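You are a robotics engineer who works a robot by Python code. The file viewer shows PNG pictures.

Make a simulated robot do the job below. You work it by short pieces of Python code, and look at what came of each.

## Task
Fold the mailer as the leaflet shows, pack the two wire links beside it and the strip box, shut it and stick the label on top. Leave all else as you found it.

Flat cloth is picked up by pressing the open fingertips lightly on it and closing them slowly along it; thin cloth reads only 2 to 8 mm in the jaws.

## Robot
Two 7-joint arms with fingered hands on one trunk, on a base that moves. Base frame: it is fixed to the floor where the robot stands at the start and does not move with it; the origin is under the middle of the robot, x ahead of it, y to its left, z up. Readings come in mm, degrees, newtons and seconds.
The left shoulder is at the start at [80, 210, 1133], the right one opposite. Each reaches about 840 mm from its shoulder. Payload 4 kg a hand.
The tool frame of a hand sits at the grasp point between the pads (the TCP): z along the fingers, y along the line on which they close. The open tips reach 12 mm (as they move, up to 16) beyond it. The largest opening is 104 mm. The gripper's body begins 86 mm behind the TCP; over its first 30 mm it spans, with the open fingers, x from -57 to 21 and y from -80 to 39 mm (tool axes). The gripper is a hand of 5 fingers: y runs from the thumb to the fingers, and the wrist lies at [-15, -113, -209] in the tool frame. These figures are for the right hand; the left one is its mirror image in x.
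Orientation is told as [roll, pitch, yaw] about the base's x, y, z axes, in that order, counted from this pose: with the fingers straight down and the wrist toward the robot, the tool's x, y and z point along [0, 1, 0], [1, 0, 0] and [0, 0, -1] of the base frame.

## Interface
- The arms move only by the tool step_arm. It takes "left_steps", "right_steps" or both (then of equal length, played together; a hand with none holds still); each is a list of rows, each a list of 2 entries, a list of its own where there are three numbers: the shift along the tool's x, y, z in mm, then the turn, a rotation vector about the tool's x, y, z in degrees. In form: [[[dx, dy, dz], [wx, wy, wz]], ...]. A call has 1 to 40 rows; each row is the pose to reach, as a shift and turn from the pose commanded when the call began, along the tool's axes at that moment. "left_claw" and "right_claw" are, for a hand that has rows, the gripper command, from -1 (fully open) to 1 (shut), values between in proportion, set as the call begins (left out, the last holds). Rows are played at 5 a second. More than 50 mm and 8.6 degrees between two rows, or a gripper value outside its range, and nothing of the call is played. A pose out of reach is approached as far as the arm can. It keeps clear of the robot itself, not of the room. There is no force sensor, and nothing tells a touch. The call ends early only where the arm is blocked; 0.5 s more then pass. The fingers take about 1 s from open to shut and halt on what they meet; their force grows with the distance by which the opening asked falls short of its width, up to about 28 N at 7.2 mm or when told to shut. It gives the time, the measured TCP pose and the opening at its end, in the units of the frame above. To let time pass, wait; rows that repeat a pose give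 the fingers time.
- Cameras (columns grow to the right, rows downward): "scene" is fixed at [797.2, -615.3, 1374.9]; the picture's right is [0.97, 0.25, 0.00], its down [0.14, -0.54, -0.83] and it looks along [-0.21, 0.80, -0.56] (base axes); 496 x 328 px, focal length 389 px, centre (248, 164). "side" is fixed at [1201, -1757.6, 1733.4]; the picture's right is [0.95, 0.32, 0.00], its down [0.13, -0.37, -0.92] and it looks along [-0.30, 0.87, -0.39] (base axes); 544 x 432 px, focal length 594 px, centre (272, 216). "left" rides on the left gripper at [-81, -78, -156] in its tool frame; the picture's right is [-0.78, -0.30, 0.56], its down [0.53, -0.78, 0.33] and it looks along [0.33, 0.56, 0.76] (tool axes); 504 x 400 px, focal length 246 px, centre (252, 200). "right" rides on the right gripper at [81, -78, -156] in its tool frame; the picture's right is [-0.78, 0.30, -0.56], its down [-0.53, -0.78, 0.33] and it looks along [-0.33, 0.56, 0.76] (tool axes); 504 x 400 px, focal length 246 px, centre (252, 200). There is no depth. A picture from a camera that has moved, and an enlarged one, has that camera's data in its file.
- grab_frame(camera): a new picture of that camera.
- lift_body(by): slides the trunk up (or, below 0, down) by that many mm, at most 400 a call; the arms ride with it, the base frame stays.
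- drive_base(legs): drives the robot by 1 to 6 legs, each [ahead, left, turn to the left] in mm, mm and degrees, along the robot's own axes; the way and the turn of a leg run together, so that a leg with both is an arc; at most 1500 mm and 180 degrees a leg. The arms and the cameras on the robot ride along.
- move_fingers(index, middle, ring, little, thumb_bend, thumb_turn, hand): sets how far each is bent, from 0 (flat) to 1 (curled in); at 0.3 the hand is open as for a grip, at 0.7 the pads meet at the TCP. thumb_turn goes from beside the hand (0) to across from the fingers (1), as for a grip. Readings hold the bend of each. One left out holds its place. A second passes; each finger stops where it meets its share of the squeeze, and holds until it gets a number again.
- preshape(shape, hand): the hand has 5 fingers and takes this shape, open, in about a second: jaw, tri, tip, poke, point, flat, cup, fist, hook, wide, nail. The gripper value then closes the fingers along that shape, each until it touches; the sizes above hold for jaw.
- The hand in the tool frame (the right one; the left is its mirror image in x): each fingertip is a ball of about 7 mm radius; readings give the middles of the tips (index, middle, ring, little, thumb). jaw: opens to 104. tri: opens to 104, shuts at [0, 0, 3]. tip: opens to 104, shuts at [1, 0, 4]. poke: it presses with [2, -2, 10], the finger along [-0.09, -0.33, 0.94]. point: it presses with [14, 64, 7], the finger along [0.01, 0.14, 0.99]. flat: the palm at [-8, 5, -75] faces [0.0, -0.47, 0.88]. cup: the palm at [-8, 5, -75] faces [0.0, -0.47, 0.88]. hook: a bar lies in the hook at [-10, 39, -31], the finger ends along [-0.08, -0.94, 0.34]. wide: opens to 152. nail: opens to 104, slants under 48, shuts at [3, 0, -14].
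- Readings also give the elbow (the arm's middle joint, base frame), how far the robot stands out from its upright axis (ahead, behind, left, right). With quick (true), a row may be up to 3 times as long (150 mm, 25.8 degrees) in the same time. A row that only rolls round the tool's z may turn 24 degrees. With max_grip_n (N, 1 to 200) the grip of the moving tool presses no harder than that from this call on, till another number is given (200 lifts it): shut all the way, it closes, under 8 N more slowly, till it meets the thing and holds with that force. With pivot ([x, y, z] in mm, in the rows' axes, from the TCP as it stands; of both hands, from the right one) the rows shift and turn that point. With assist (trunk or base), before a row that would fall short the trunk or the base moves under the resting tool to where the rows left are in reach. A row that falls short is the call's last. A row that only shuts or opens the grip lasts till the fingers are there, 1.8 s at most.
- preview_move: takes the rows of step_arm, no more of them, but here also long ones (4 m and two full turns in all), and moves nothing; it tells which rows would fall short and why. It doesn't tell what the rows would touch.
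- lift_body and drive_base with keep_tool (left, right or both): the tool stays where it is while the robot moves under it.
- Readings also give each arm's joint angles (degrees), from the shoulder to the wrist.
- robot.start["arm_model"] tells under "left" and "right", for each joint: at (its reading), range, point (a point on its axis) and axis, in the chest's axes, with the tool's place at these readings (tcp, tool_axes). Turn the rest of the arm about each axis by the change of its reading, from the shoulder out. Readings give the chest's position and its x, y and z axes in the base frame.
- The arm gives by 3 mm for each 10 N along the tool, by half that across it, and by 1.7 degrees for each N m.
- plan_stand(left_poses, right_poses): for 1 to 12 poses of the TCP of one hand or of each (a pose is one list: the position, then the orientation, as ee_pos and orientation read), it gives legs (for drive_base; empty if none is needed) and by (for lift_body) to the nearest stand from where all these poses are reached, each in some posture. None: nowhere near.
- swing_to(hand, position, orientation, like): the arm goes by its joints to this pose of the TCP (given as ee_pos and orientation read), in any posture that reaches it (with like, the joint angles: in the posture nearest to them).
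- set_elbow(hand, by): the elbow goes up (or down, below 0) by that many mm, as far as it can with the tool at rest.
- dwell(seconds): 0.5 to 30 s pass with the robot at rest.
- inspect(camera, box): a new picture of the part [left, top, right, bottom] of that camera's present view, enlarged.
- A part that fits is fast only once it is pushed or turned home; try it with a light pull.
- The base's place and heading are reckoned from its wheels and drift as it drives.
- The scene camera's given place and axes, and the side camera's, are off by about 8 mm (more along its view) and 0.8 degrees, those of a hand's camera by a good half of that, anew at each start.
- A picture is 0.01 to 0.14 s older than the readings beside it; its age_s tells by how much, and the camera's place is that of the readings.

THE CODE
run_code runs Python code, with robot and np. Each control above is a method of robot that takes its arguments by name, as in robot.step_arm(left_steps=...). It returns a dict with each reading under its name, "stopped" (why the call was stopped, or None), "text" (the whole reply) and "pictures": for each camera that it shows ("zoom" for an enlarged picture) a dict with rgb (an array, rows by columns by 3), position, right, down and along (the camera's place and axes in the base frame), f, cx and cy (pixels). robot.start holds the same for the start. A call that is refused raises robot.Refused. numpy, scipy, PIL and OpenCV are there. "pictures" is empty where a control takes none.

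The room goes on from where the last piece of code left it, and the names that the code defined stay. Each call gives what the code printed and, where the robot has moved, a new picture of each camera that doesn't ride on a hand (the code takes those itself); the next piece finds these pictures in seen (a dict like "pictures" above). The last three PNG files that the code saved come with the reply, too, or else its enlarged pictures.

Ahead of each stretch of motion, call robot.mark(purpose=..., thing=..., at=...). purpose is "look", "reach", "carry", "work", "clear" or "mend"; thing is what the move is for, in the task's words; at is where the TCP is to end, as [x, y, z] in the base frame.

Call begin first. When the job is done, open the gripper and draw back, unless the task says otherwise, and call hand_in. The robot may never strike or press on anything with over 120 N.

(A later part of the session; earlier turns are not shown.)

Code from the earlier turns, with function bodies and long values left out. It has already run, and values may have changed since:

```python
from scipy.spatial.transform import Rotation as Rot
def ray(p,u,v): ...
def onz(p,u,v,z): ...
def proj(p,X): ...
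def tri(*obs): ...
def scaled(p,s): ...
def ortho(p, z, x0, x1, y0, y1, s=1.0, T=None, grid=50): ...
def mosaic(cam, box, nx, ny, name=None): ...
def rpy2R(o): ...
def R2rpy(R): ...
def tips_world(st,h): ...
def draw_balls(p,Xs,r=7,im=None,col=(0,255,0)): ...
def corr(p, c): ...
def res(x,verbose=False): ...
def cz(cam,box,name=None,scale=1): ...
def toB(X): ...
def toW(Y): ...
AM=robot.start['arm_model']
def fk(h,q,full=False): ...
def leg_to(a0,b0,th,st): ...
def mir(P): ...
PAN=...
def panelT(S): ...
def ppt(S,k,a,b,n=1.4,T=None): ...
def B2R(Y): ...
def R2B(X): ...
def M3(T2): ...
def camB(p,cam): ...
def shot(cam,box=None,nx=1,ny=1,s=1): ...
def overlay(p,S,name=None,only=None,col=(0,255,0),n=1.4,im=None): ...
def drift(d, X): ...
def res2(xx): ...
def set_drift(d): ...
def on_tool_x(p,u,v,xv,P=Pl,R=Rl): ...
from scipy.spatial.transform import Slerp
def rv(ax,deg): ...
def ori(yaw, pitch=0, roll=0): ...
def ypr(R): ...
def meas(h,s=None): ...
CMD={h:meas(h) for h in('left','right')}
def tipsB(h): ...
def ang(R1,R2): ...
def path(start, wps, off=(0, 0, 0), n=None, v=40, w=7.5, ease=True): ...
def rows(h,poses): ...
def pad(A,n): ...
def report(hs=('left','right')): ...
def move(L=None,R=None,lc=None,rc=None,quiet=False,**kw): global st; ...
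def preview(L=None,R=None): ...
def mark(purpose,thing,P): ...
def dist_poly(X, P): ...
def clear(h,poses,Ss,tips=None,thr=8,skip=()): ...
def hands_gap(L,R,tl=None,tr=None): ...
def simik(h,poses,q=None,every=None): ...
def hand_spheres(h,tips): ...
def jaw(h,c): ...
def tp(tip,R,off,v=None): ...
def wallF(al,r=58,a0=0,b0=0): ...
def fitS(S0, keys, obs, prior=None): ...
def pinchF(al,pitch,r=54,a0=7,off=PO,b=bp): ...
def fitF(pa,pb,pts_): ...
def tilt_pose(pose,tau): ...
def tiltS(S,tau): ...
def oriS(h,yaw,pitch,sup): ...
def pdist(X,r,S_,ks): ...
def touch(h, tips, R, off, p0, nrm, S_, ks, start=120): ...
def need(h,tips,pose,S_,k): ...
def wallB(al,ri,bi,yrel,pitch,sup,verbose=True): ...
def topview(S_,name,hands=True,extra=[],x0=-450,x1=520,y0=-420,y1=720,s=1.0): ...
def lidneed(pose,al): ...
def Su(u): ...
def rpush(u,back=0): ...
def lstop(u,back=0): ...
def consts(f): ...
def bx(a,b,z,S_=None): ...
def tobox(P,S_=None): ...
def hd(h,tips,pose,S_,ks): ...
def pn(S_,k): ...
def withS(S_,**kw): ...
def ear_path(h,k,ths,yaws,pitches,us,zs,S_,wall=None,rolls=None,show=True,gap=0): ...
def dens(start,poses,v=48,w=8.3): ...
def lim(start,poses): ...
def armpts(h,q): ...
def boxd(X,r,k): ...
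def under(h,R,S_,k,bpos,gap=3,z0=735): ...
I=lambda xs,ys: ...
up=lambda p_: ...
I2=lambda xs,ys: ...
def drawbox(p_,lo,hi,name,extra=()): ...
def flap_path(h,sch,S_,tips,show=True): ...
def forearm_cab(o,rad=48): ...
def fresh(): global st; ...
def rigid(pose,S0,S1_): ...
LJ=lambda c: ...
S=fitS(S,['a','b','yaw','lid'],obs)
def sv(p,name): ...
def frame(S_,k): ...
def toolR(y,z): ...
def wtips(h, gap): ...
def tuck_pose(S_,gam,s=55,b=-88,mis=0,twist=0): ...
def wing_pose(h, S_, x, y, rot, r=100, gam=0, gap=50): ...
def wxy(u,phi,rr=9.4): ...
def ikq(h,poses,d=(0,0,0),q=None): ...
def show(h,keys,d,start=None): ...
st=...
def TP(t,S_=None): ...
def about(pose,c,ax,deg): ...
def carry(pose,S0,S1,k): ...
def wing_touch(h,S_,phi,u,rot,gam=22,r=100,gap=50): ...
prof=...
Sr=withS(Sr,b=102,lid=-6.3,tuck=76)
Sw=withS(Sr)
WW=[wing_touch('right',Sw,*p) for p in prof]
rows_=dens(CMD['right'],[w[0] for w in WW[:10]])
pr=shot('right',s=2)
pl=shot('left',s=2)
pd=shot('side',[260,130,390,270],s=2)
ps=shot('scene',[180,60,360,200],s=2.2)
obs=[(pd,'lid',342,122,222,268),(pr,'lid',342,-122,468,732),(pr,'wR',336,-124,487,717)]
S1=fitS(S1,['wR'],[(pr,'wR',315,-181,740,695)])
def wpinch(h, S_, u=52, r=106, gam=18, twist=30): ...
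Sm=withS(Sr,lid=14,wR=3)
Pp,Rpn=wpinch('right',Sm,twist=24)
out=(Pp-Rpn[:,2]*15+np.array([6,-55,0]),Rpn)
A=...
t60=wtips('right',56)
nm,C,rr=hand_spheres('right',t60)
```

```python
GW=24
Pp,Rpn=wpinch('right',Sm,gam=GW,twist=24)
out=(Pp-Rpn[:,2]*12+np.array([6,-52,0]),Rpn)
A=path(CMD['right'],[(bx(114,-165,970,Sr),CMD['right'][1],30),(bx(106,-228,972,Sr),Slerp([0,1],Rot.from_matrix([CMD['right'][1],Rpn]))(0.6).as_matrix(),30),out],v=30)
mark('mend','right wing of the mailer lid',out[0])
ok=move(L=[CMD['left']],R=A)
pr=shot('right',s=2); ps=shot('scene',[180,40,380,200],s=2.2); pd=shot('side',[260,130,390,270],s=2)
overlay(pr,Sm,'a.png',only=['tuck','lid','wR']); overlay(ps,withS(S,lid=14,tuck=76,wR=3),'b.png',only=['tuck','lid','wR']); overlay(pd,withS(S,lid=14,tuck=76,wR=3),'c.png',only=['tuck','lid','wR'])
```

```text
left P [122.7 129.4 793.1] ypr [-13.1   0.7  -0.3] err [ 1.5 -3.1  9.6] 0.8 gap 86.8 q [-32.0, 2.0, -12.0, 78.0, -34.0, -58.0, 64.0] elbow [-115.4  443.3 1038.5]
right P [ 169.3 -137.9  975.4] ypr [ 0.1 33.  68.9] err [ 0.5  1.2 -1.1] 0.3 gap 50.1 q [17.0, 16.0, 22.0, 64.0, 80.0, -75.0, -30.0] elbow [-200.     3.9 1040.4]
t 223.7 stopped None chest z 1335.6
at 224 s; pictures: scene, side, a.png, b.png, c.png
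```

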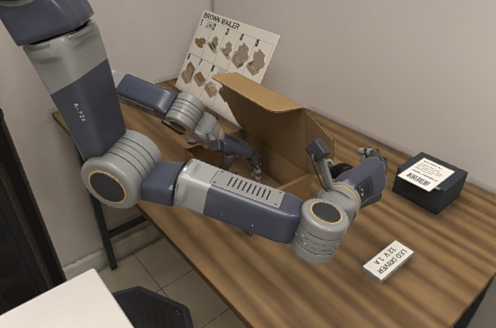

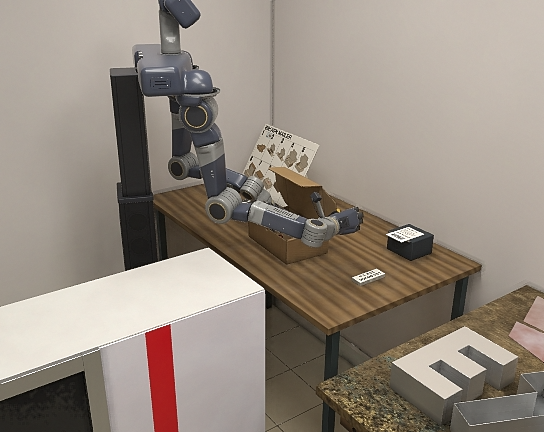

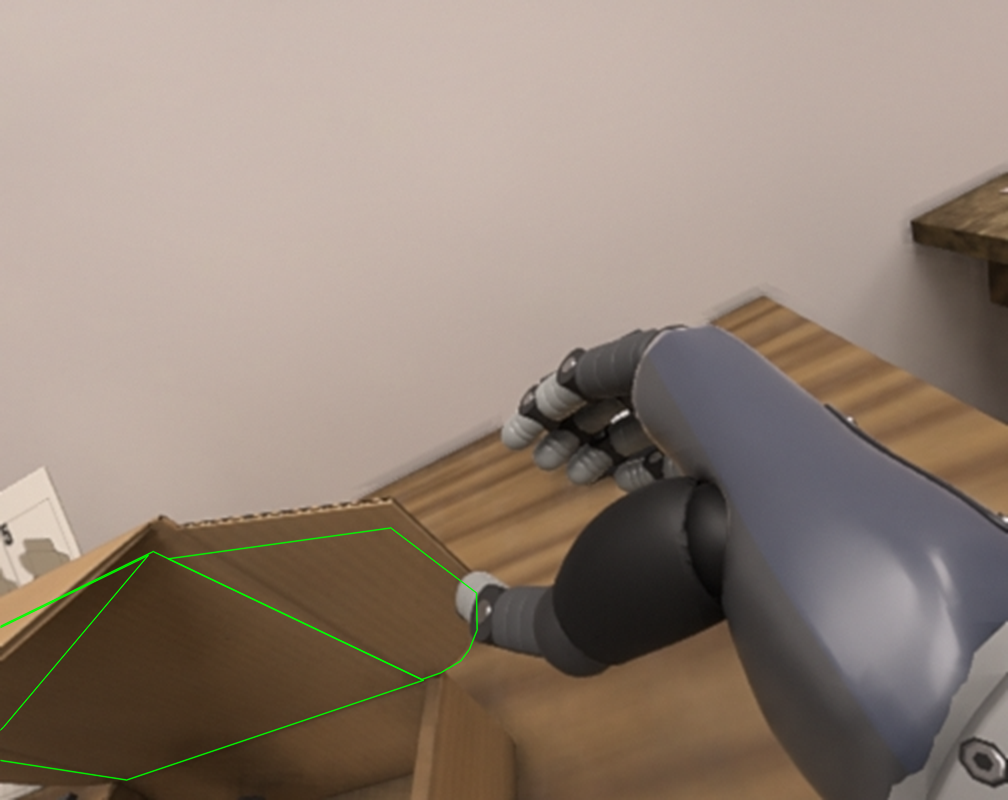

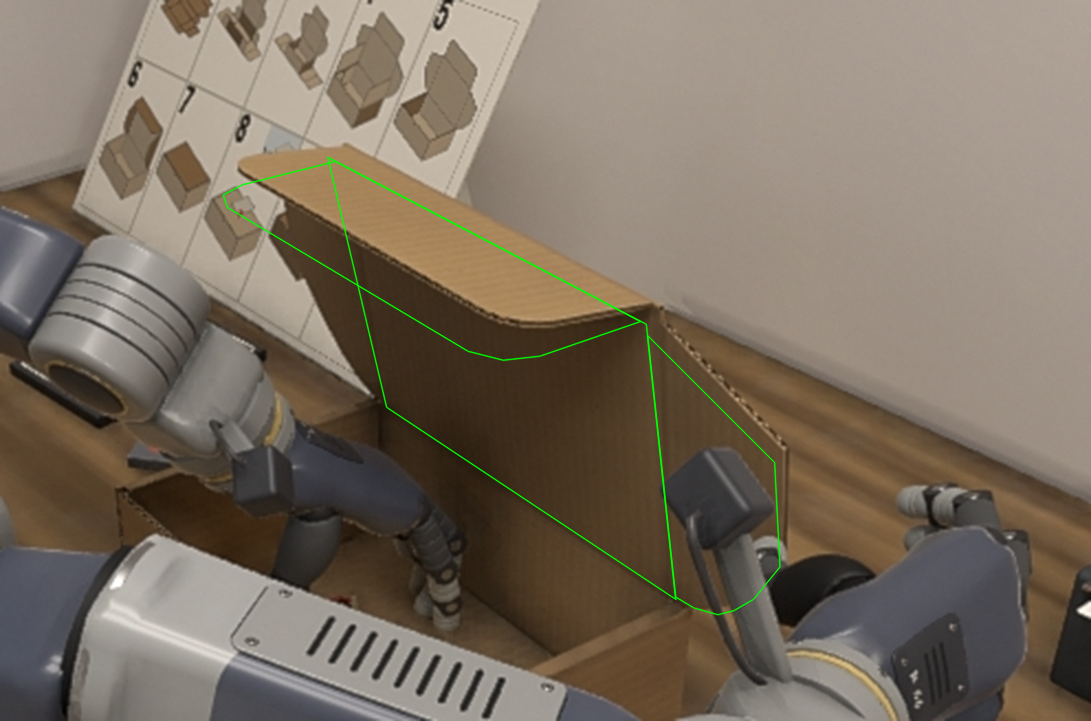

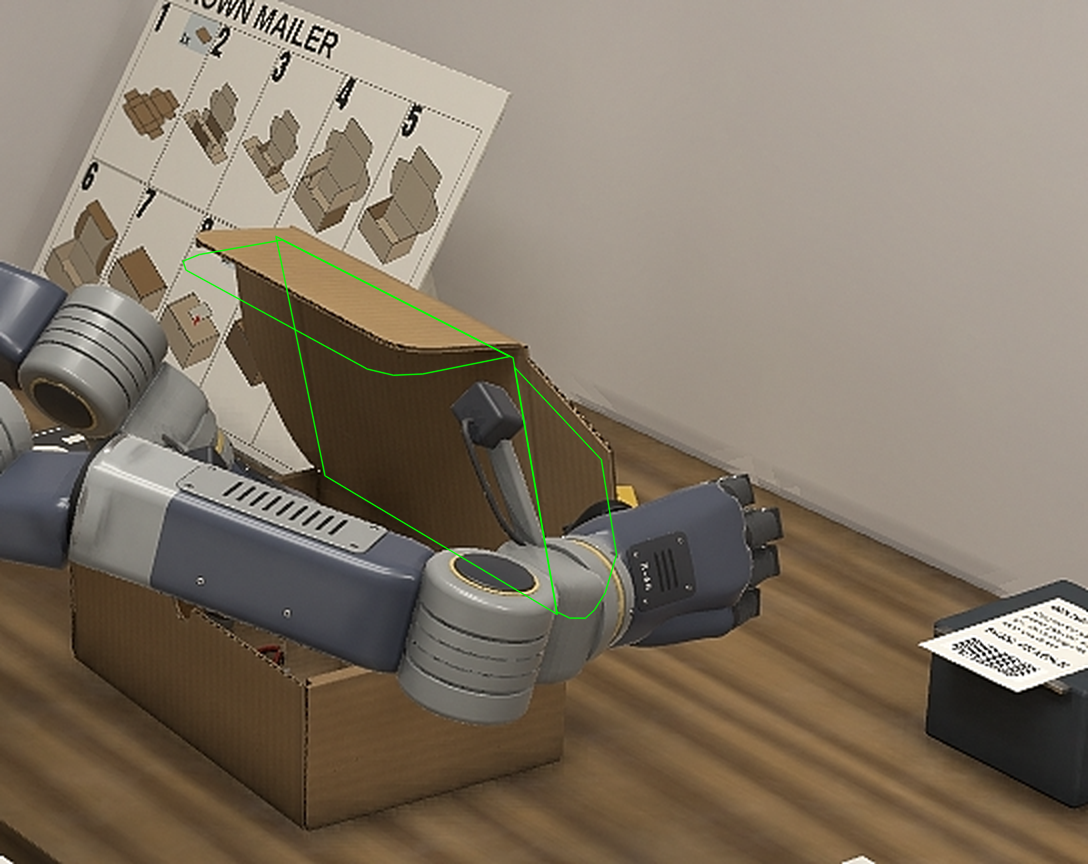

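```python
S2=fitS(withS(S,lid=10,wR=3,tuck=72),['a','b','lid','wR','tuck'],[(pd,'lid',342,-122,526,345),(pd,'wR',308,-200,614,449),(pd,'lid',342,122,293,227),(ps,'lid',342,-122,660,305),(ps,'wR',308,-200,788,447),(ps,'lid',342,122,344,145),(pd,'tuck',422,-96,408,349),(ps,'tuck',422,-96,508,322),(pd,'oR',-88,-221,310,683),(pd,'base',-86.5,-133.5,311,828),(ps,'lid',176,-122,680,598)])
S3_=fitS(withS(Sr,lid=S2['lid'],wR=S2['wR'],tuck=S2['tuck']),['a','b','lid','wR'],[(pr,'lid',342,-122,160,519),(pr,'wR',308,-200,390,499),(pr,'wR',336,-124,178,525),(pr,'oR',88,-221,443,677),(pr,'base',86.5,-133.5,515,745)],prior={'lid':(S2['lid'],1),'wR':(S2['wR'],2)})
overlay(pr,S3_,'a.png',only=['tuck','lid','wR','oR','sR'])
```

```text
{'a': 122.3, 'b': 100.6, 'yaw': -3.5, 'F': 90, 'B': 89, 'lid': 9.8, 'wL': 0, 'eBL': 89.6, 'eFL': 90.0, 'eBR': 90, 'eFR': 90, 'oR': 90, 'sR': 90, 'iR': 90, 'oL': 90, 'sL': 90, 'iL': 90, 'dz': 0, 'roll': 0, 'wR': 3.6, 'tuck': 76.1} res [5.5, 0.9, 0.4, 6.3, 0.5, 2.5, 21.2, 17.3, 2.9, 2.2, 8.2]
{'a': 118.9, 'b': 103.5, 'yaw': -3.5, 'F': 90, 'B': 89, 'lid': 8.7, 'wL': 0, 'eBL': 89.6, 'eFL': 90.0, 'eBR': 90, 'eFR': 90, 'oR': 90, 'sR': 90, 'iR': 90, 'oL': 90, 'sL': 90, 'iL': 90, 'dz': 0, 'roll': 0, 'tuck': 76.1, 'wR': 1.4} res [7.3, 0.3, 6.5, 6.7, 4.1]
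at 224 s; pictures: a.png
```

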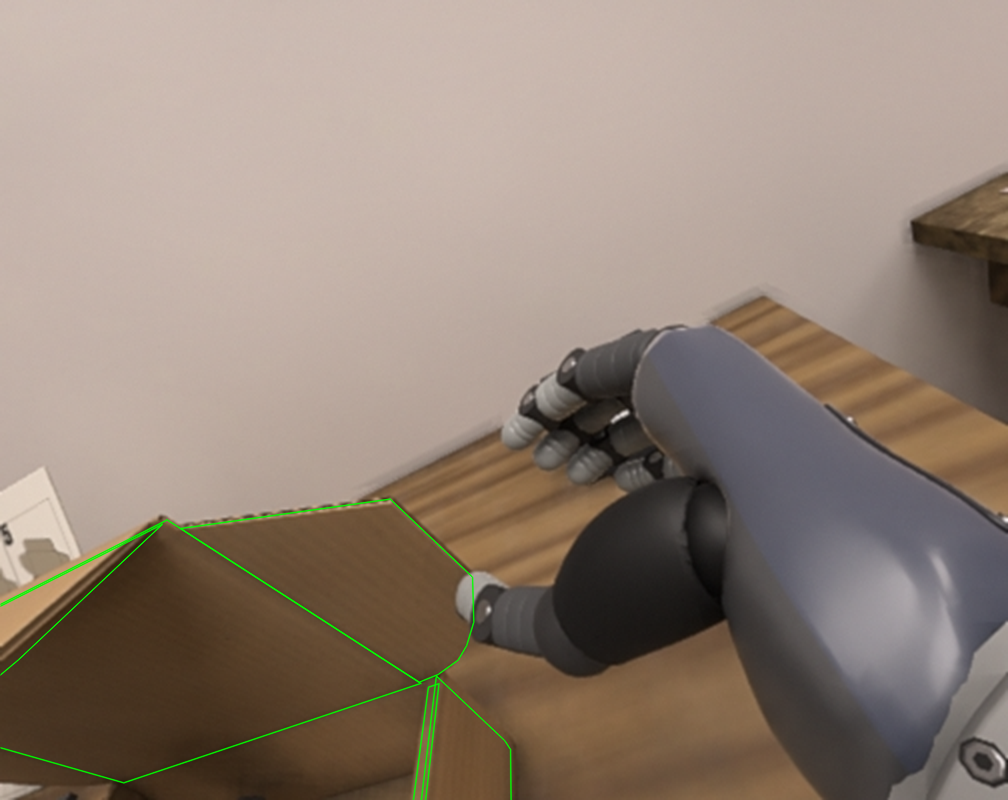

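```python
Sr=withS(Sr,a=119.5,b=103,lid=9,wR=2,tuck=71)
g0=wpinch('right',Sr,u=50,gam=GW,twist=26)
A=path(CMD['right'],[(g0[0]+[1,-24,0],g0[1],22),(g0[0],g0[1],14)])
prof2=[(7,6,28),(3,12,30),(-1,19,30),(-5,26,30),(-8,33,30),(-10,41,30),(-11,49,27),(-11,57,21),(-11,66,12),(-11,76,2),(-11,86,-8),(-11,96,-18),(-11,105,-27)]
SS=[withS(Sr,lid=l,wR=w) for l,w,t in prof2];B=[wpinch('right',s_,u=50,gam=GW,twist=p[2]) for s_,p in zip(SS,prof2)]
lim(A[-1],B); hands_gap([CMD['left']]*len(B),B,None,wtips('right',3)); o=simik('right',A+B,every=3)
mark('reach','right wing of the mailer lid',g0[0])
ok=move(L=[CMD['left']],R=A,quiet=True)
ok=ok and move(L=[CMD['left']],R=[g0]*2,rc=1,quiet=True); print(st['right_finger_gap'],st['right_fingertips'])
if ok and st['right_finger_gap']<6:
    mark('work','right wing of the mailer lid',B[-1][0])
    move(L=[CMD['left']],R=dens(g0,B[:9]))
pr=shot('right',s=2); ps=shot('scene',[180,40,380,200],s=2.2); pd=shot('side',[260,130,390,270],s=2)
Sx=withS(SS[8],a=121.5,b=100)
overlay(pr,SS[8],'a.png',only=['tuck','lid','wR']); overlay(ps,Sx,'b.png',only=['tuck','lid','wR']); overlay(pd,Sx,'c.png',only=['tuck','lid','wR'])
```

```text
hands (60.9, 'wrist', 'wrist', 12)
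right 0 q [14.0, 13.0, 21.0, 68.0, 79.0, -70.0, -26.0] elb [-210.8   12.1 1039.6] wr [ -32.4 -228.2 1010.4] e 0.0
right 3 q [8.0, 7.0, 18.0, 76.0, 78.0, -63.0, -20.0] elb [-238.3   31.5 1035.7] wr [ -29.  -183.7 1018.9] e 0.0
right 6 q [0.0, -5.0, 11.0, 94.0, 53.0, -35.0, 17.0] elb [-297.1   53.4 1038.3] wr [ -40.6 -102.4 1056.2] e 0.0
right 9 q [-0.0, -7.0, -9.0, 103.0, -22.0, -39.0, 95.0] elb [-309.7   50.1 1040.1] wr [ -19.4   -6.3 1094. ] e 0.0
right 12 q [-3.0, -7.0, -16.0, 104.0, -41.0, -48.0, 114.0] elb [-313.5   46.3 1040.6] wr [ -18.7   38.3 1099.1] e 0.001
right 15 q [-5.0, -8.0, -20.0, 105.0, -45.0, -52.0, 119.0] elb [-315.    43.2 1040.8] wr [ -21.    64.2 1099.9] e 0.0
right 16 q [-6.0, -7.0, -21.0, 104.0, -47.0, -53.0, 121.0] elb [-312.4   41.4 1040.2] wr [ -19.2   71.8 1099.6] e 0.001
4.3 [[3.3, 4.4, 2.9], [-11.0, 5.7, 3.9], [-28.7, 7.9, 0.9], [-42.1, 16.1, -11.7], [0.3, -8.1, 2.3]]
left P [122.6 129.3 793.1] ypr [-13.1   0.8  -0.1] err [ 1.5 -3.2  9.6] 0.8 gap 86.9 q [-32.0, 1.0, -12.0, 78.0, -34.0, -58.0, 64.0] elbow [-115.4  443.3 1038.5]
right P [173.1 -43.7 982. ] ypr [-85.1  -4.   54.5] err [-0.6 -0.3 -2.2] 0.4 gap 1.5 q [-0.0, -8.0, -18.0, 104.0, -41.0, -47.0, 114.0] elbow [-314.9   48.  1042.4]
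t 230.2 stopped None chest z 1336.7
at 230 s; pictures: scene, side, a.png, b.png, c.png
```

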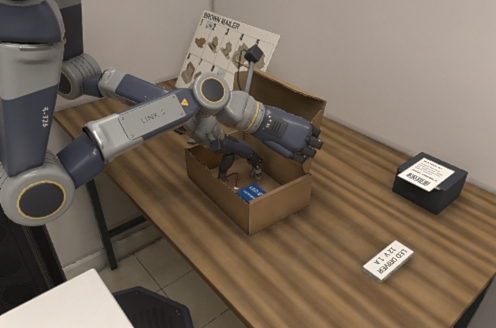

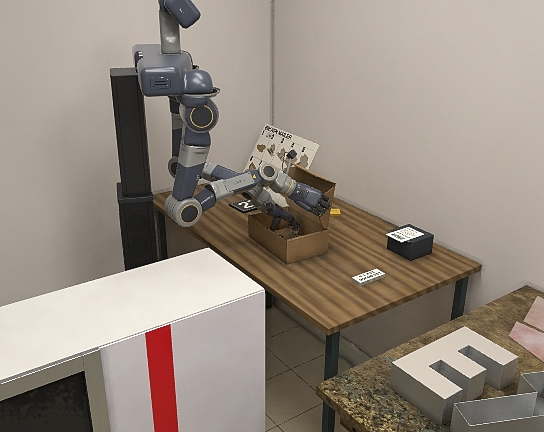

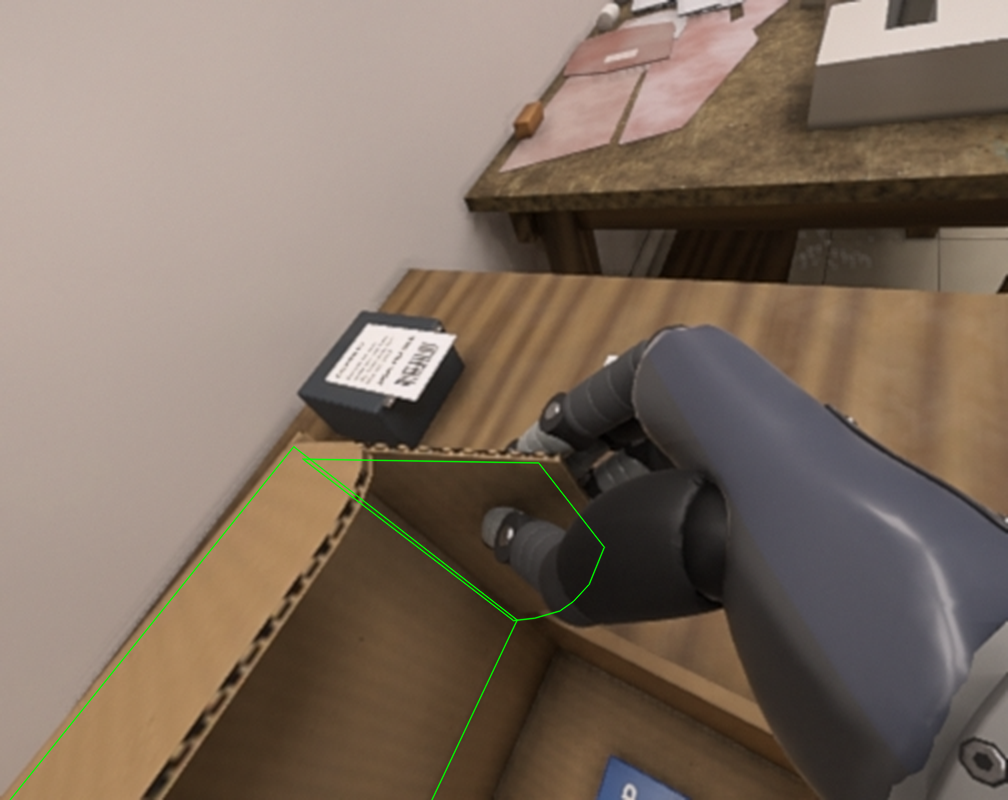

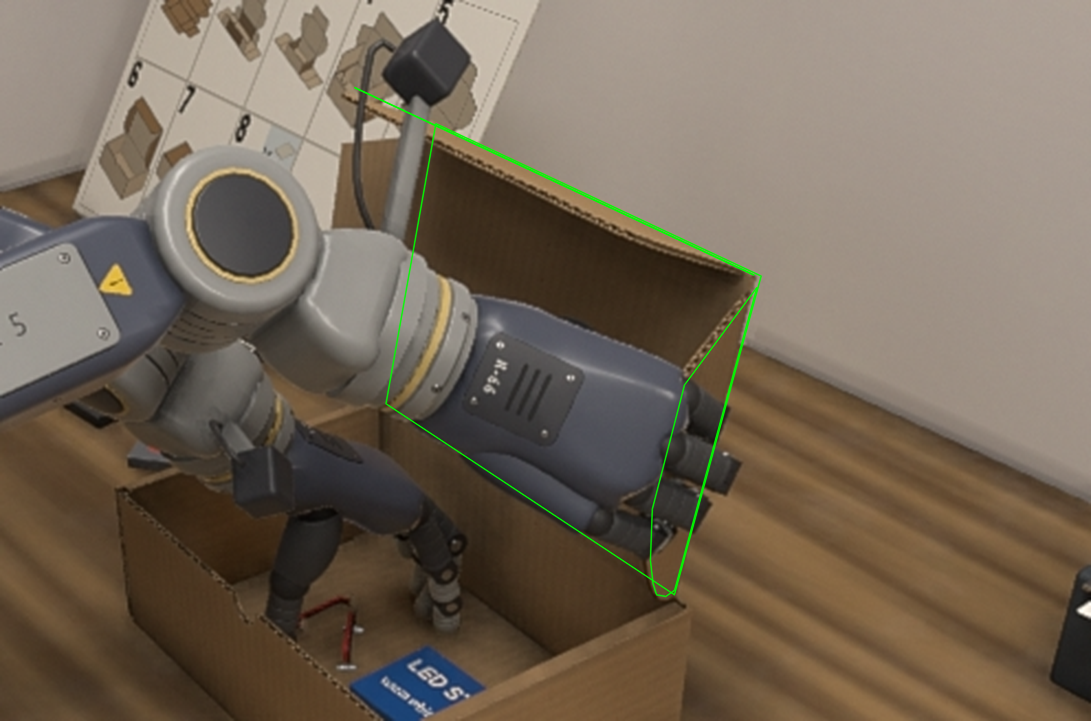

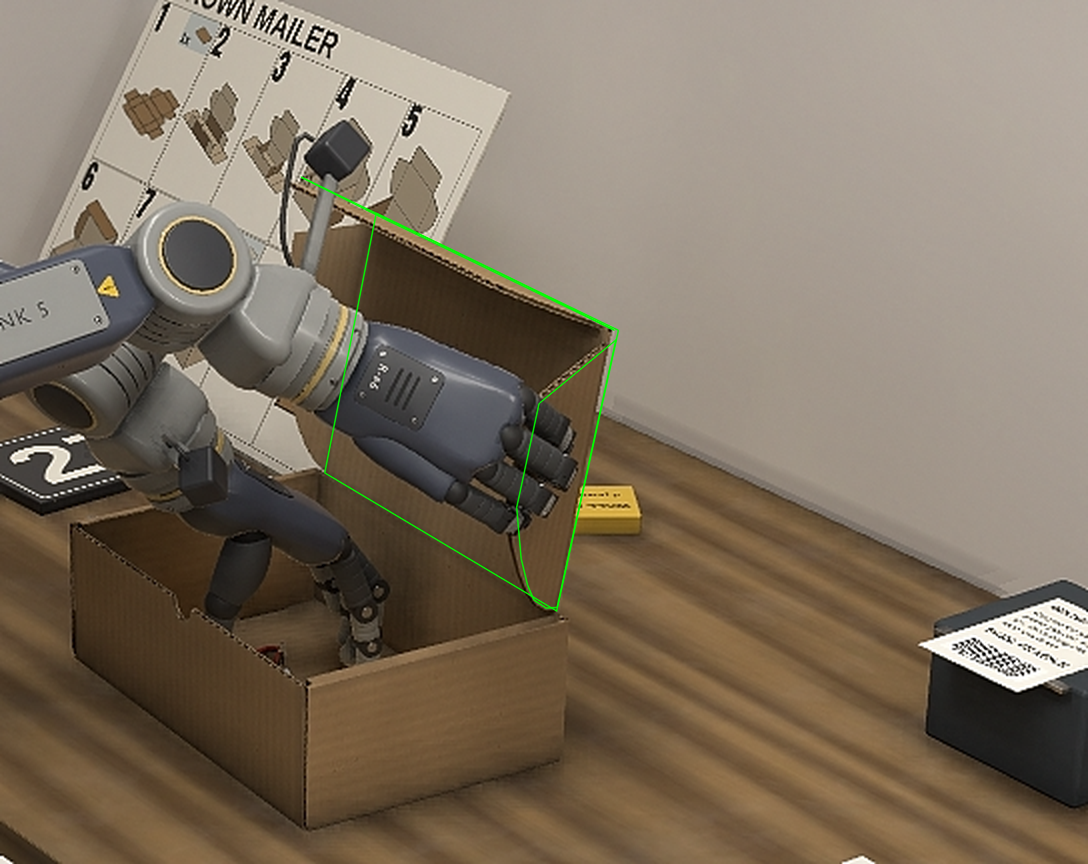

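```python
prof3=[(-11,76,5),(-11,86,-1),(-11,96,-7),(-11,106,-13),(-11,116,-18),(-11,126,-23),(-11,136,-27),(-11,145,-30)]
SS3=[withS(Sr,lid=l,wR=w,tuck=73) for l,w,t in prof3];B3=[wpinch('right',s_,u=50,gam=GW,twist=p[2]) for s_,p in zip(SS3,prof3)]
tR=np.array(st['right_fingertips'])
for i in range(len(B3)): hands_gap([meas('left')],[B3[i]],None,tR)
clear('right',B3,SS3,tips=tR,thr=30,skip=('wR',))
o=simik('right',B3,every=2)
ol=simik('left',[meas('left')])
def segd(a0,a1,b0,b1):
    t=np.linspace(0,1,25)[:,None];A_=a0+(a1-a0)*t;B_=b0+(b1-b0)*t;return np.linalg.norm(A_[:,None]-B_[None],axis=2).min()
print([round(segd(x[1],x[2],ol[0][1],ol[0][2])) for x in o])
preview(L=[CMD['left']],R=B3)
```

```text
hands (61.6, 'cam', 'cuff', 0)
hands (44.5, 'wrist', 'wrist', 0)
hands (28.0, 'wrist', 'wrist', 0)
hands (14.3, 'wrist', 'wrist', 0)
hands (4.0, 'wrist', 'wrist', 0)
hands (2.1, 'wrist', 'wrist', 0)
hands (10.7, 'wrist', 'wrist', 0)
hands (27.7, 'wrist', 'wrist', 0)
right near: {'lid': (16.8, 'thumb_tip', 7)}
right 0 q [-2.0, -7.0, -22.0, 104.0, -47.0, -53.0, 121.0] elb [-311.2   44.6 1041.3] wr [ -16.3   57.9 1098.9] e 0.0
right 2 q [-6.0, -2.0, -29.0, 99.0, -56.0, -67.0, 134.0] elb [-287.9   32.4 1037.8] wr [  -1.7  103.6 1096.4] e 0.0
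right 4 q [-11.0, 6.0, -34.0, 91.0, -58.0, -84.0, 145.0] elb [-241.2   20.4 1036.9] wr [  25.1  149.  1091.3] e 0.0
right 6 q [-19.0, 18.0, -36.0, 78.0, -54.0, -101.0, 155.0] elb [-177.2   21.4 1047.3] wr [  67.3  192.7 1082.9] e 0.0
right 7 q [-24.0, 25.0, -35.0, 70.0, -51.0, -107.0, 161.0] elb [-146.4   30.1 1057.3] wr [  92.8  211.1 1077.7] e 0.0
left 0 q [-32.0, 2.0, -12.0, 78.0, -34.0, -58.0, 64.0] elb [-116.2  439.9 1036.6] wr [  12.7  170.7 1000.7] e 0.0
[152, 134, 118, 104, 92, 83, 76, 73]
every row is in reach
left fingertips at the last pose, as now bent (base frame): [[621.0, 166.0, 778.0], [607.0, 177.0, 780.0], [600.0, 193.0, 783.0], [589.0, 204.0, 799.0], [540.0, 106.0, 779.0]]
right fingertips at the last pose, as now bent (base frame): [[721.0, 129.0, 984.0], [715.0, 123.0, 971.0], [705.0, 114.0, 959.0], [691.0, 101.0, 955.0], [712.0, 138.0, 978.0]]
at 230 s; pictures: scene, side
```

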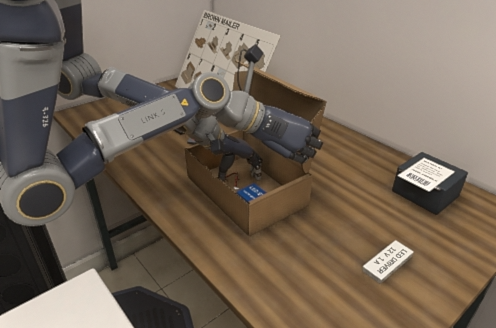

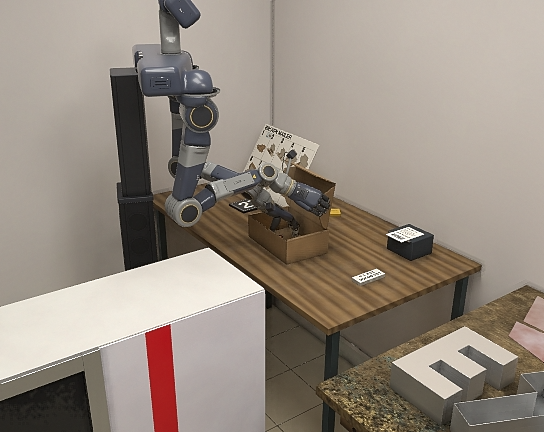

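```python
rg=np.array(AM['right']['range'])
for lb in (-18,-24,-30):
    prof3=[(-11+(lb+11)*f,w,t) for f,w,t in ((.3,76,4),(.6,86,-3),(.85,96,-10),(1,106,-16),(1,116,-21),(1,126,-25),(1,136,-28),(1,145,-31))]
    SS3=[withS(Sr,lid=l,wR=w,tuck=73) for l,w,t in prof3];B3=[wpinch('right',s_,u=50,gam=GW,twist=p[2]) for s_,p in zip(SS3,prof3)]
    print('lid',lb); hands_gap([meas('left')]*8,B3,None,tR)
    clear('right',B3,SS3,tips=tR,thr=40,skip=('wR',))
    o=ikq('right',B3); print(np.round(o[-1][0]),round(o[-1][3],3),np.round(o[-1][2]),[round(segd(x[1],x[2],ol[0][1],ol[0][2])) for x in o])
```

```text
lid -18
hands (30.0, 'wrist', 'wrist', 5)
right near: {'lid': (16.9, 'thumb_tip', 7), 'tuck': (31.6, 'cuff', 7)}
[ -26.   28.  -31.   67.  -49. -107.  153.] 0.0 [ 116.  207. 1092.] [160, 150, 141, 129, 115, 101, 91, 86]
lid -24
hands (54.8, 'wrist', 'wrist', 5)
right near: {'lid': (16.9, 'thumb_tip', 7), 'tuck': (31.6, 'cuff', 7)}
[ -27.   32.  -29.   62.  -46. -108.  148.] 0.0 [ 140.  206. 1101.] [163, 157, 150, 140, 126, 113, 102, 97]
lid -30
hands (78.2, 'wrist', 'wrist', 0)
right near: {'lid': (16.9, 'thumb_tip', 7), 'tuck': (31.6, 'cuff', 7)}
[ -28.   37.  -27.   57.  -43. -108.  143.] 0.0 [ 164.  204. 1108.] [167, 163, 158, 149, 135, 123, 113, 108]
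at 230 s; pictures: none, as the robot has not moved
```

```python
lb=-29
prof3=[(-11+(lb+11)*f,w,t) for f,w,t in ((.27,76,4),(.54,86,-3),(.8,96,-10),(1,106,-16),(1,116,-21),(1,126,-25),(1,136,-28),(1,145,-31))]
SS3=[withS(Sr,lid=l,wR=w,tuck=73) for l,w,t in prof3];B3=[wpinch('right',s_,u=50,gam=GW,twist=p[2]) for s_,p in zip(SS3,prof3)]
mark('work','right wing of the mailer lid',B3[-1][0])
ok=move(L=[CMD['left']],R=dens(CMD['right'],B3[:5]))
pr=shot('right',s=2); ps=shot('scene',[130,30,360,200],s=2.2); pd=shot('side',[210,120,360,270],s=2)
Sx=withS(SS3[4],a=121.5,b=100)
overlay(pr,SS3[4],'a.png',only=['tuck','lid','wR']); overlay(ps,Sx,'b.png',only=['tuck','lid','wR']); overlay(pd,Sx,'c.png',only=['tuck','lid','wR'])
```

```text
left P [125.4 130.3 793.9] ypr [-12.7   0.6  -0.3] err [ 4.2 -2.2 10.4] 0.7 gap 87.5 q [-32.0, 2.0, -12.0, 78.0, -34.0, -59.0, 64.0] elbow [-115.4  443.3 1038.5]
right P [213.1  -6.2 986.2] ypr [-96.4   3.4  36.6] err [-0.5 -3.5  0.3] 0.8 gap 1.0 q [-15.0, 21.0, -28.0, 85.0, -42.0, -94.0, 125.0] elbow [-166.5   19.4 1048.8]
t 231.6 stopped None chest z 1336.1
at 232 s; pictures: scene, side, a.png, b.png, c.png
```

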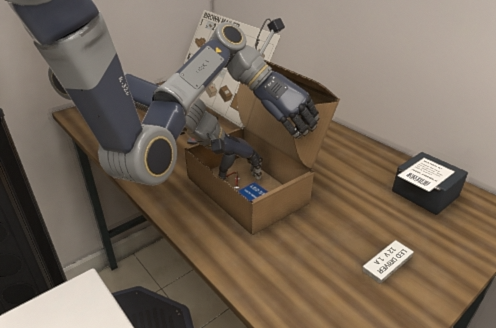

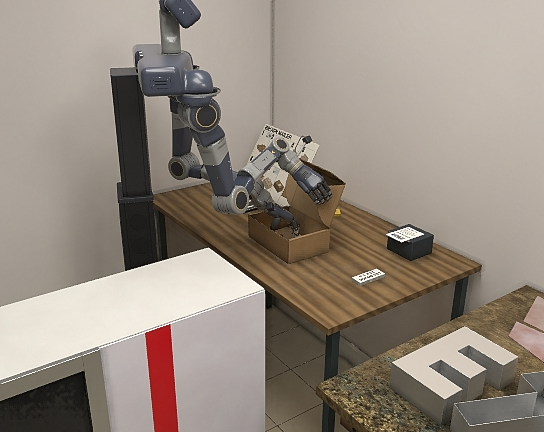

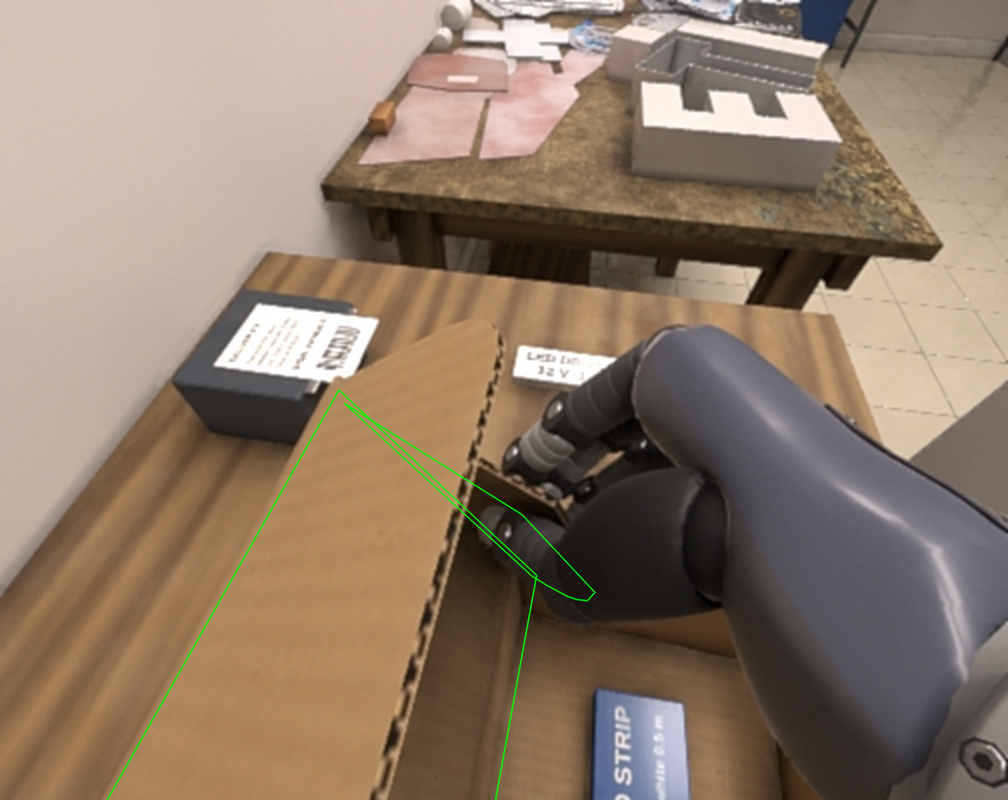

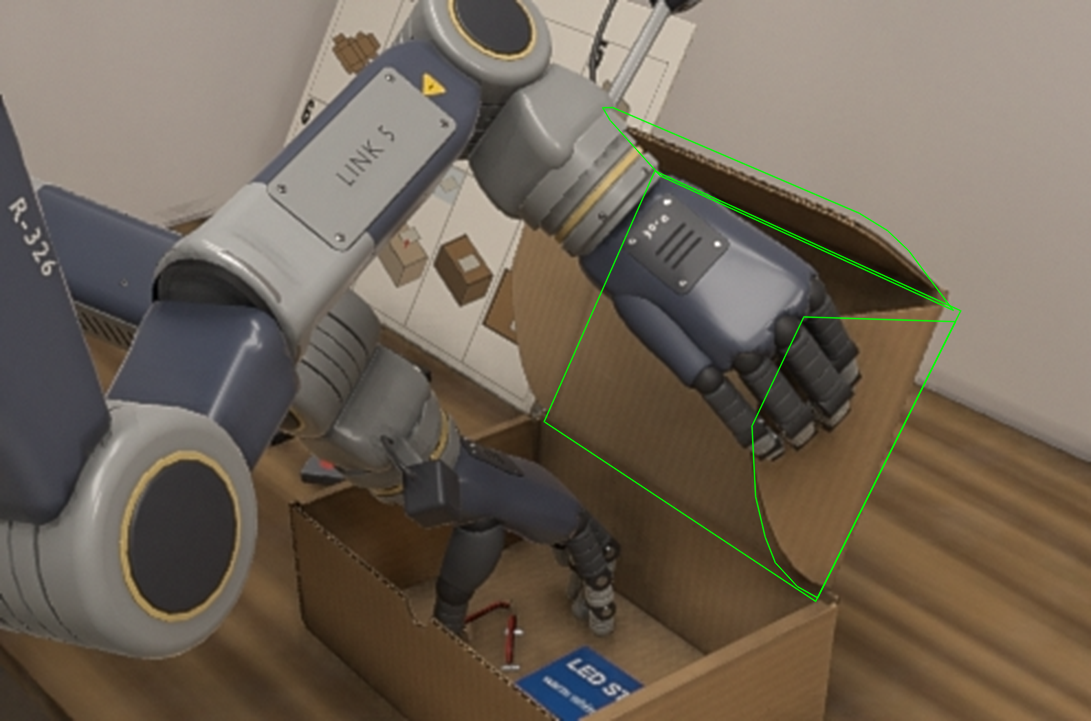

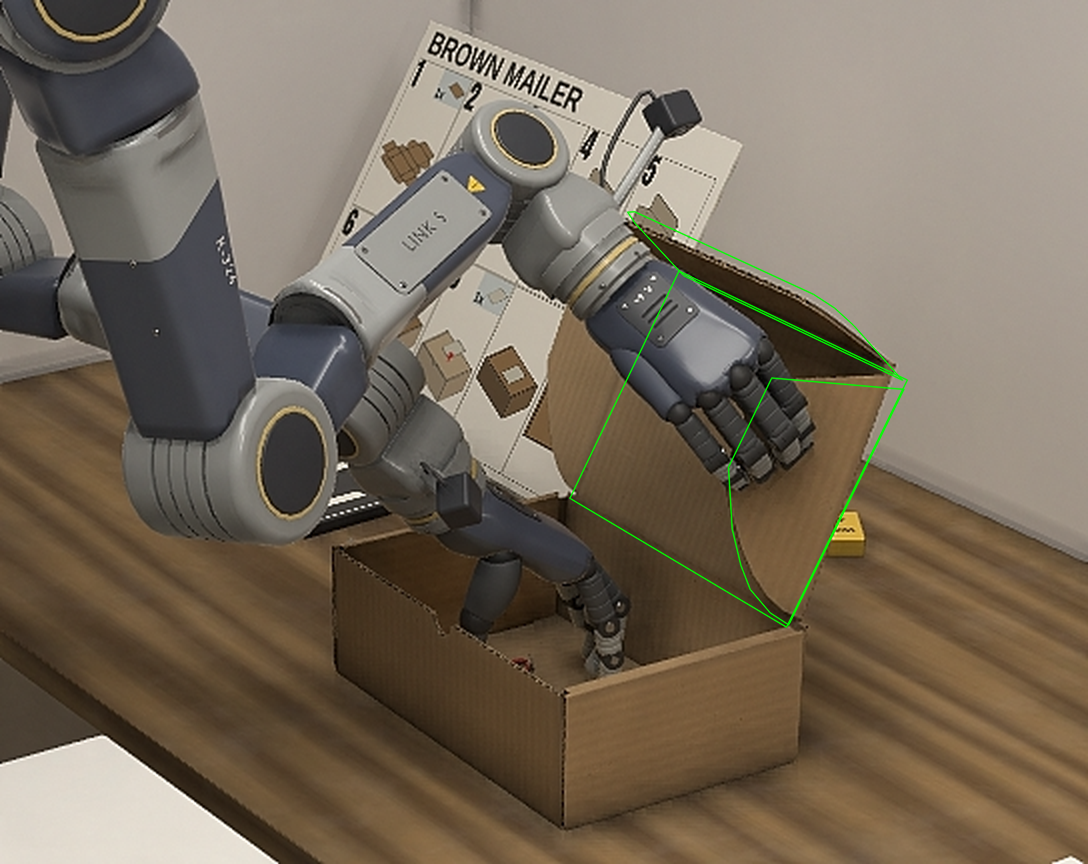

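```python
ok=move(L=[CMD['left']],R=dens(CMD['right'],B3[5:]))
pr=shot('right',s=2); ps=shot('scene',[210,30,360,200],s=2.2); pd=shot('side',[260,130,360,250],s=2)
Sx=withS(SS3[7],a=123.5,b=100,lid=-25)
overlay(pr,SS3[7],'a.png',only=['tuck','lid','wR']); overlay(ps,Sx,'b.png',only=['lid','wR']); overlay(pd,Sx,'c.png',only=['lid','wR','oR'])
```

```text
left P [125.5 130.4 793.9] ypr [-12.6   0.6  -0.3] err [ 4.4 -2.1 10.4] 0.8 gap 88.1 q [-32.0, 2.0, -12.0, 78.0, -34.0, -59.0, 64.0] elbow [-116.7  442.1 1035.4]
right P [228.8  12.8 979.8] ypr [-105.7   15.4   38.1] err [-0.3 -3.4  2.1] 1.1 gap 1.4 q [-28.0, 36.0, -27.0, 58.0, -45.0, -109.0, 144.0] elbow [ -98.    49.6 1079.8]
t 232.7 stopped None chest z 1336.1
at 233 s; pictures: scene, side, a.png, b.png, c.png
```

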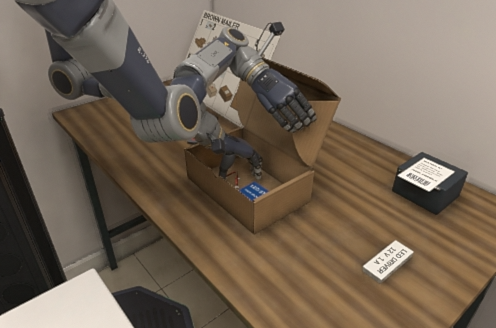

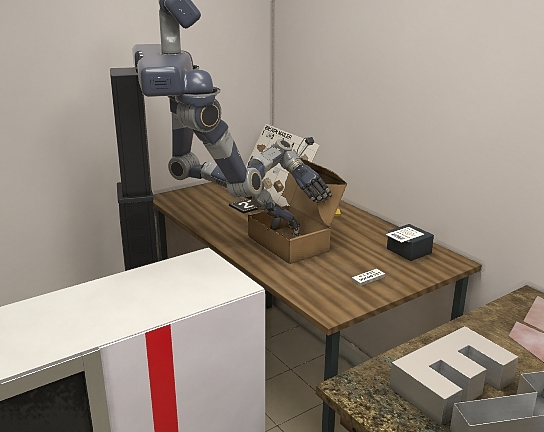

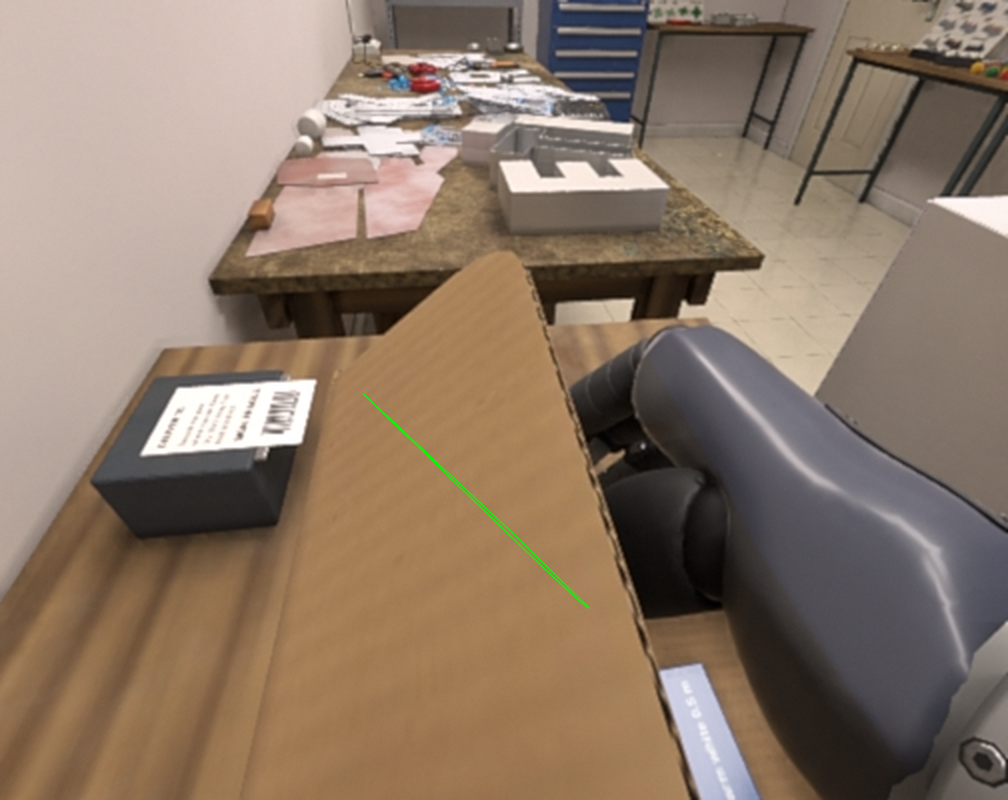

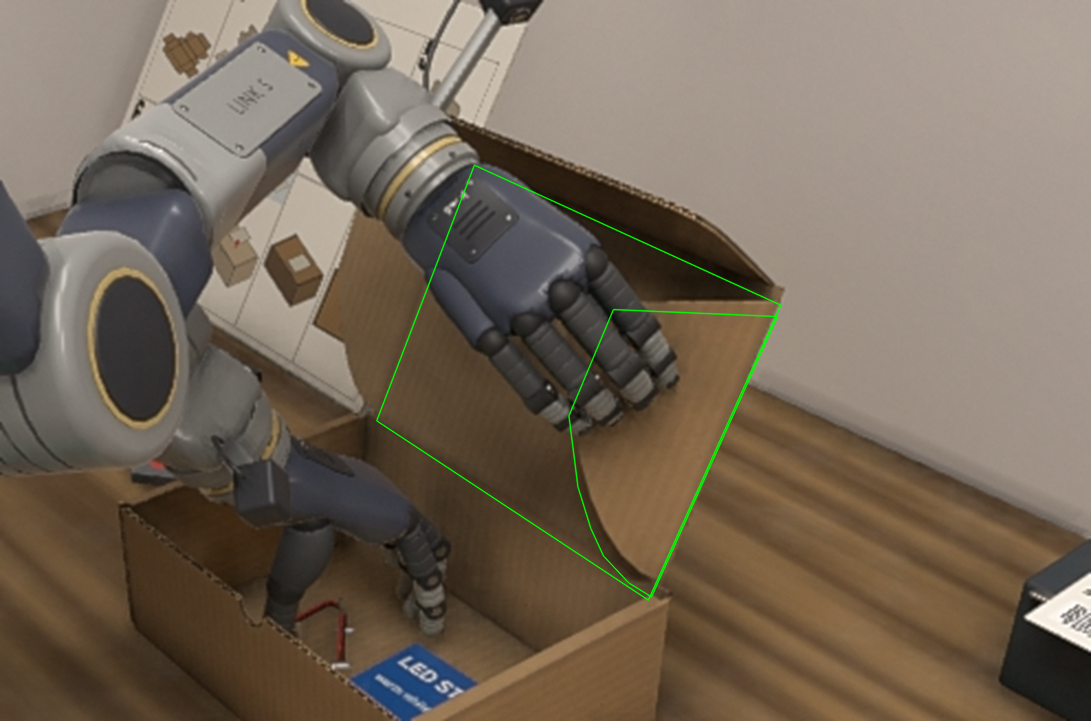

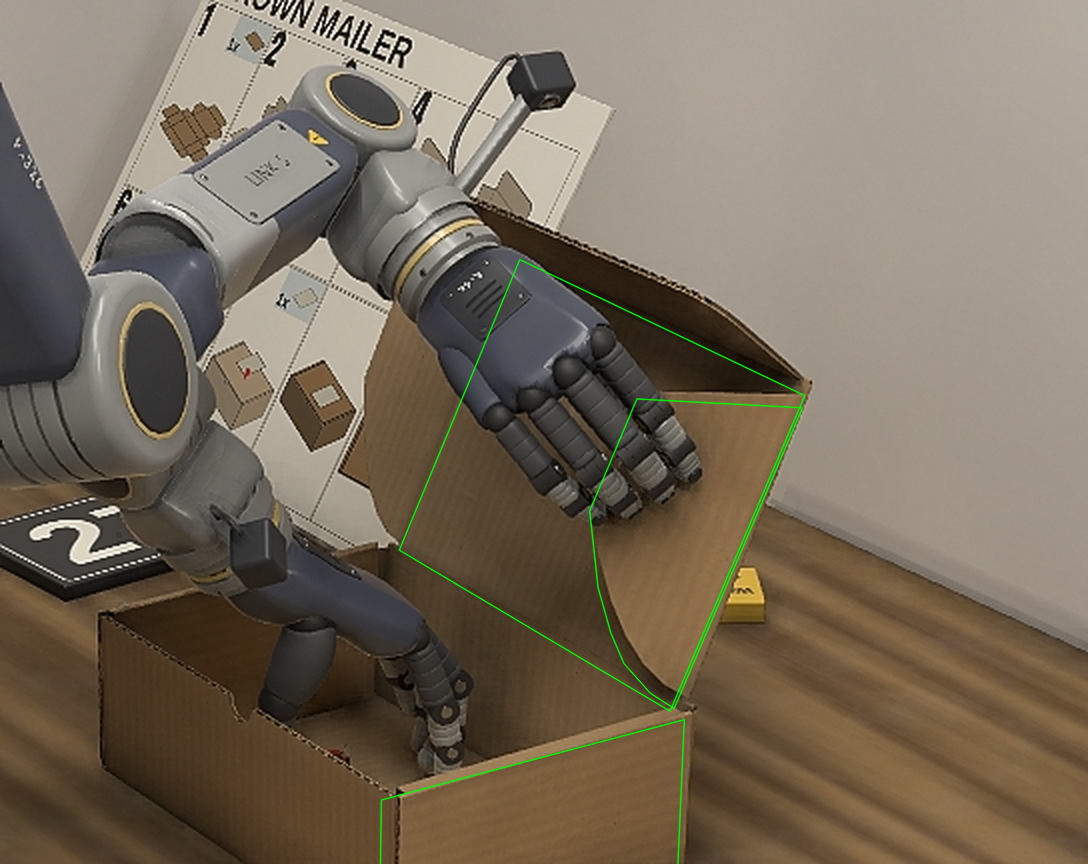

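```python
S5=fitS(withS(S,lid=-25,wR=140,tuck=73),['a','b','yaw','lid'],[(pd,'oR',-88,-221,399,793),(pd,'F',-174.2,130,106,614),(pd,'base',-86.5,133.5,103,766),(pd,'oR',88,-221,692,711),(pd,'lid',342,-122,811,383,-1.4),(ps,'lid',342,-122,783,288,-1.4),(ps,'oR',88,-221,668,594),(ps,'F',-174.2,130,124,508),(ps,'base',-86.5,133.5,134,622)])
def edgefit(S_,k,key,obs,rng):
    # obs: (picture,[(u,v),..]) points on the outline of panel k
    best=[]
    poly=np.array(PAN[k][3]+PAN[k][3][:1],float);Q=np.vstack([np.linspace(poly[i],poly[i+1],40) for i in range(len(poly)-1)])
    for v in rng:
        Sx=withS(S_,**{key:v});T=panelT(Sx);e=[]
        for p,pts in obs:
            U=np.array([proj(p,ppt(Sx,k,a,b,0,T)) for a,b in Q]);e+=[np.linalg.norm(U-np.array(x),axis=1).min() for x in pts]
        best.append((round(float(np.sqrt(np.mean(np.square(e)))),1),v))
    print(sorted(best)[:4]);return sorted(best)[0][1]
w=edgefit(S5,'wR','wR',[(pd,[(665,393),(730,394),(600,545),(610,600),(640,665),(675,695)]),(ps,[(645,302),(700,301),(578,450),(590,500),(615,552)])],range(120,160,2))
overlay(pd,withS(S5,wR=w),'a.png',only=['lid','wR','oR','F']); overlay(ps,withS(S5,wR=w),'b.png',only=['lid','wR','oR','F'])
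T=tipsB('right');Tk=panelT(withS(S5,wR=w,b=S5['b']+2))['wR'];print(np.round((T-Tk[1])@Tk[0]-[174.3,-122,0],1))
```

```text
{'a': 127.2, 'b': 103.5, 'yaw': -0.0, 'F': 90, 'B': 89, 'lid': -25.7, 'wL': 0, 'eBL': 89.6, 'eFL': 90.0, 'eBR': 90, 'eFR': 90, 'oR': 90, 'sR': 90, 'iR': 90, 'oL': 90, 'sL': 90, 'iL': 90, 'dz': 0, 'roll': 0, 'wR': 140, 'tuck': 73} res [5.3, 0.7, 2.4, 3.1, 2.9, 5.4, 1.8, 3.0, 2.2]
[(1.4, 150), (1.4, 152), (1.5, 154), (1.7, 148)]
[[109.6 -36.4 -20.1]
 [ 95.1 -44.1 -23.3]
 [ 82.1 -54.4 -28.2]
 [ 73.1 -64.3 -43.6]
 [105.9 -45.  -10.9]]
at 233 s; pictures: a.png, b.png
```

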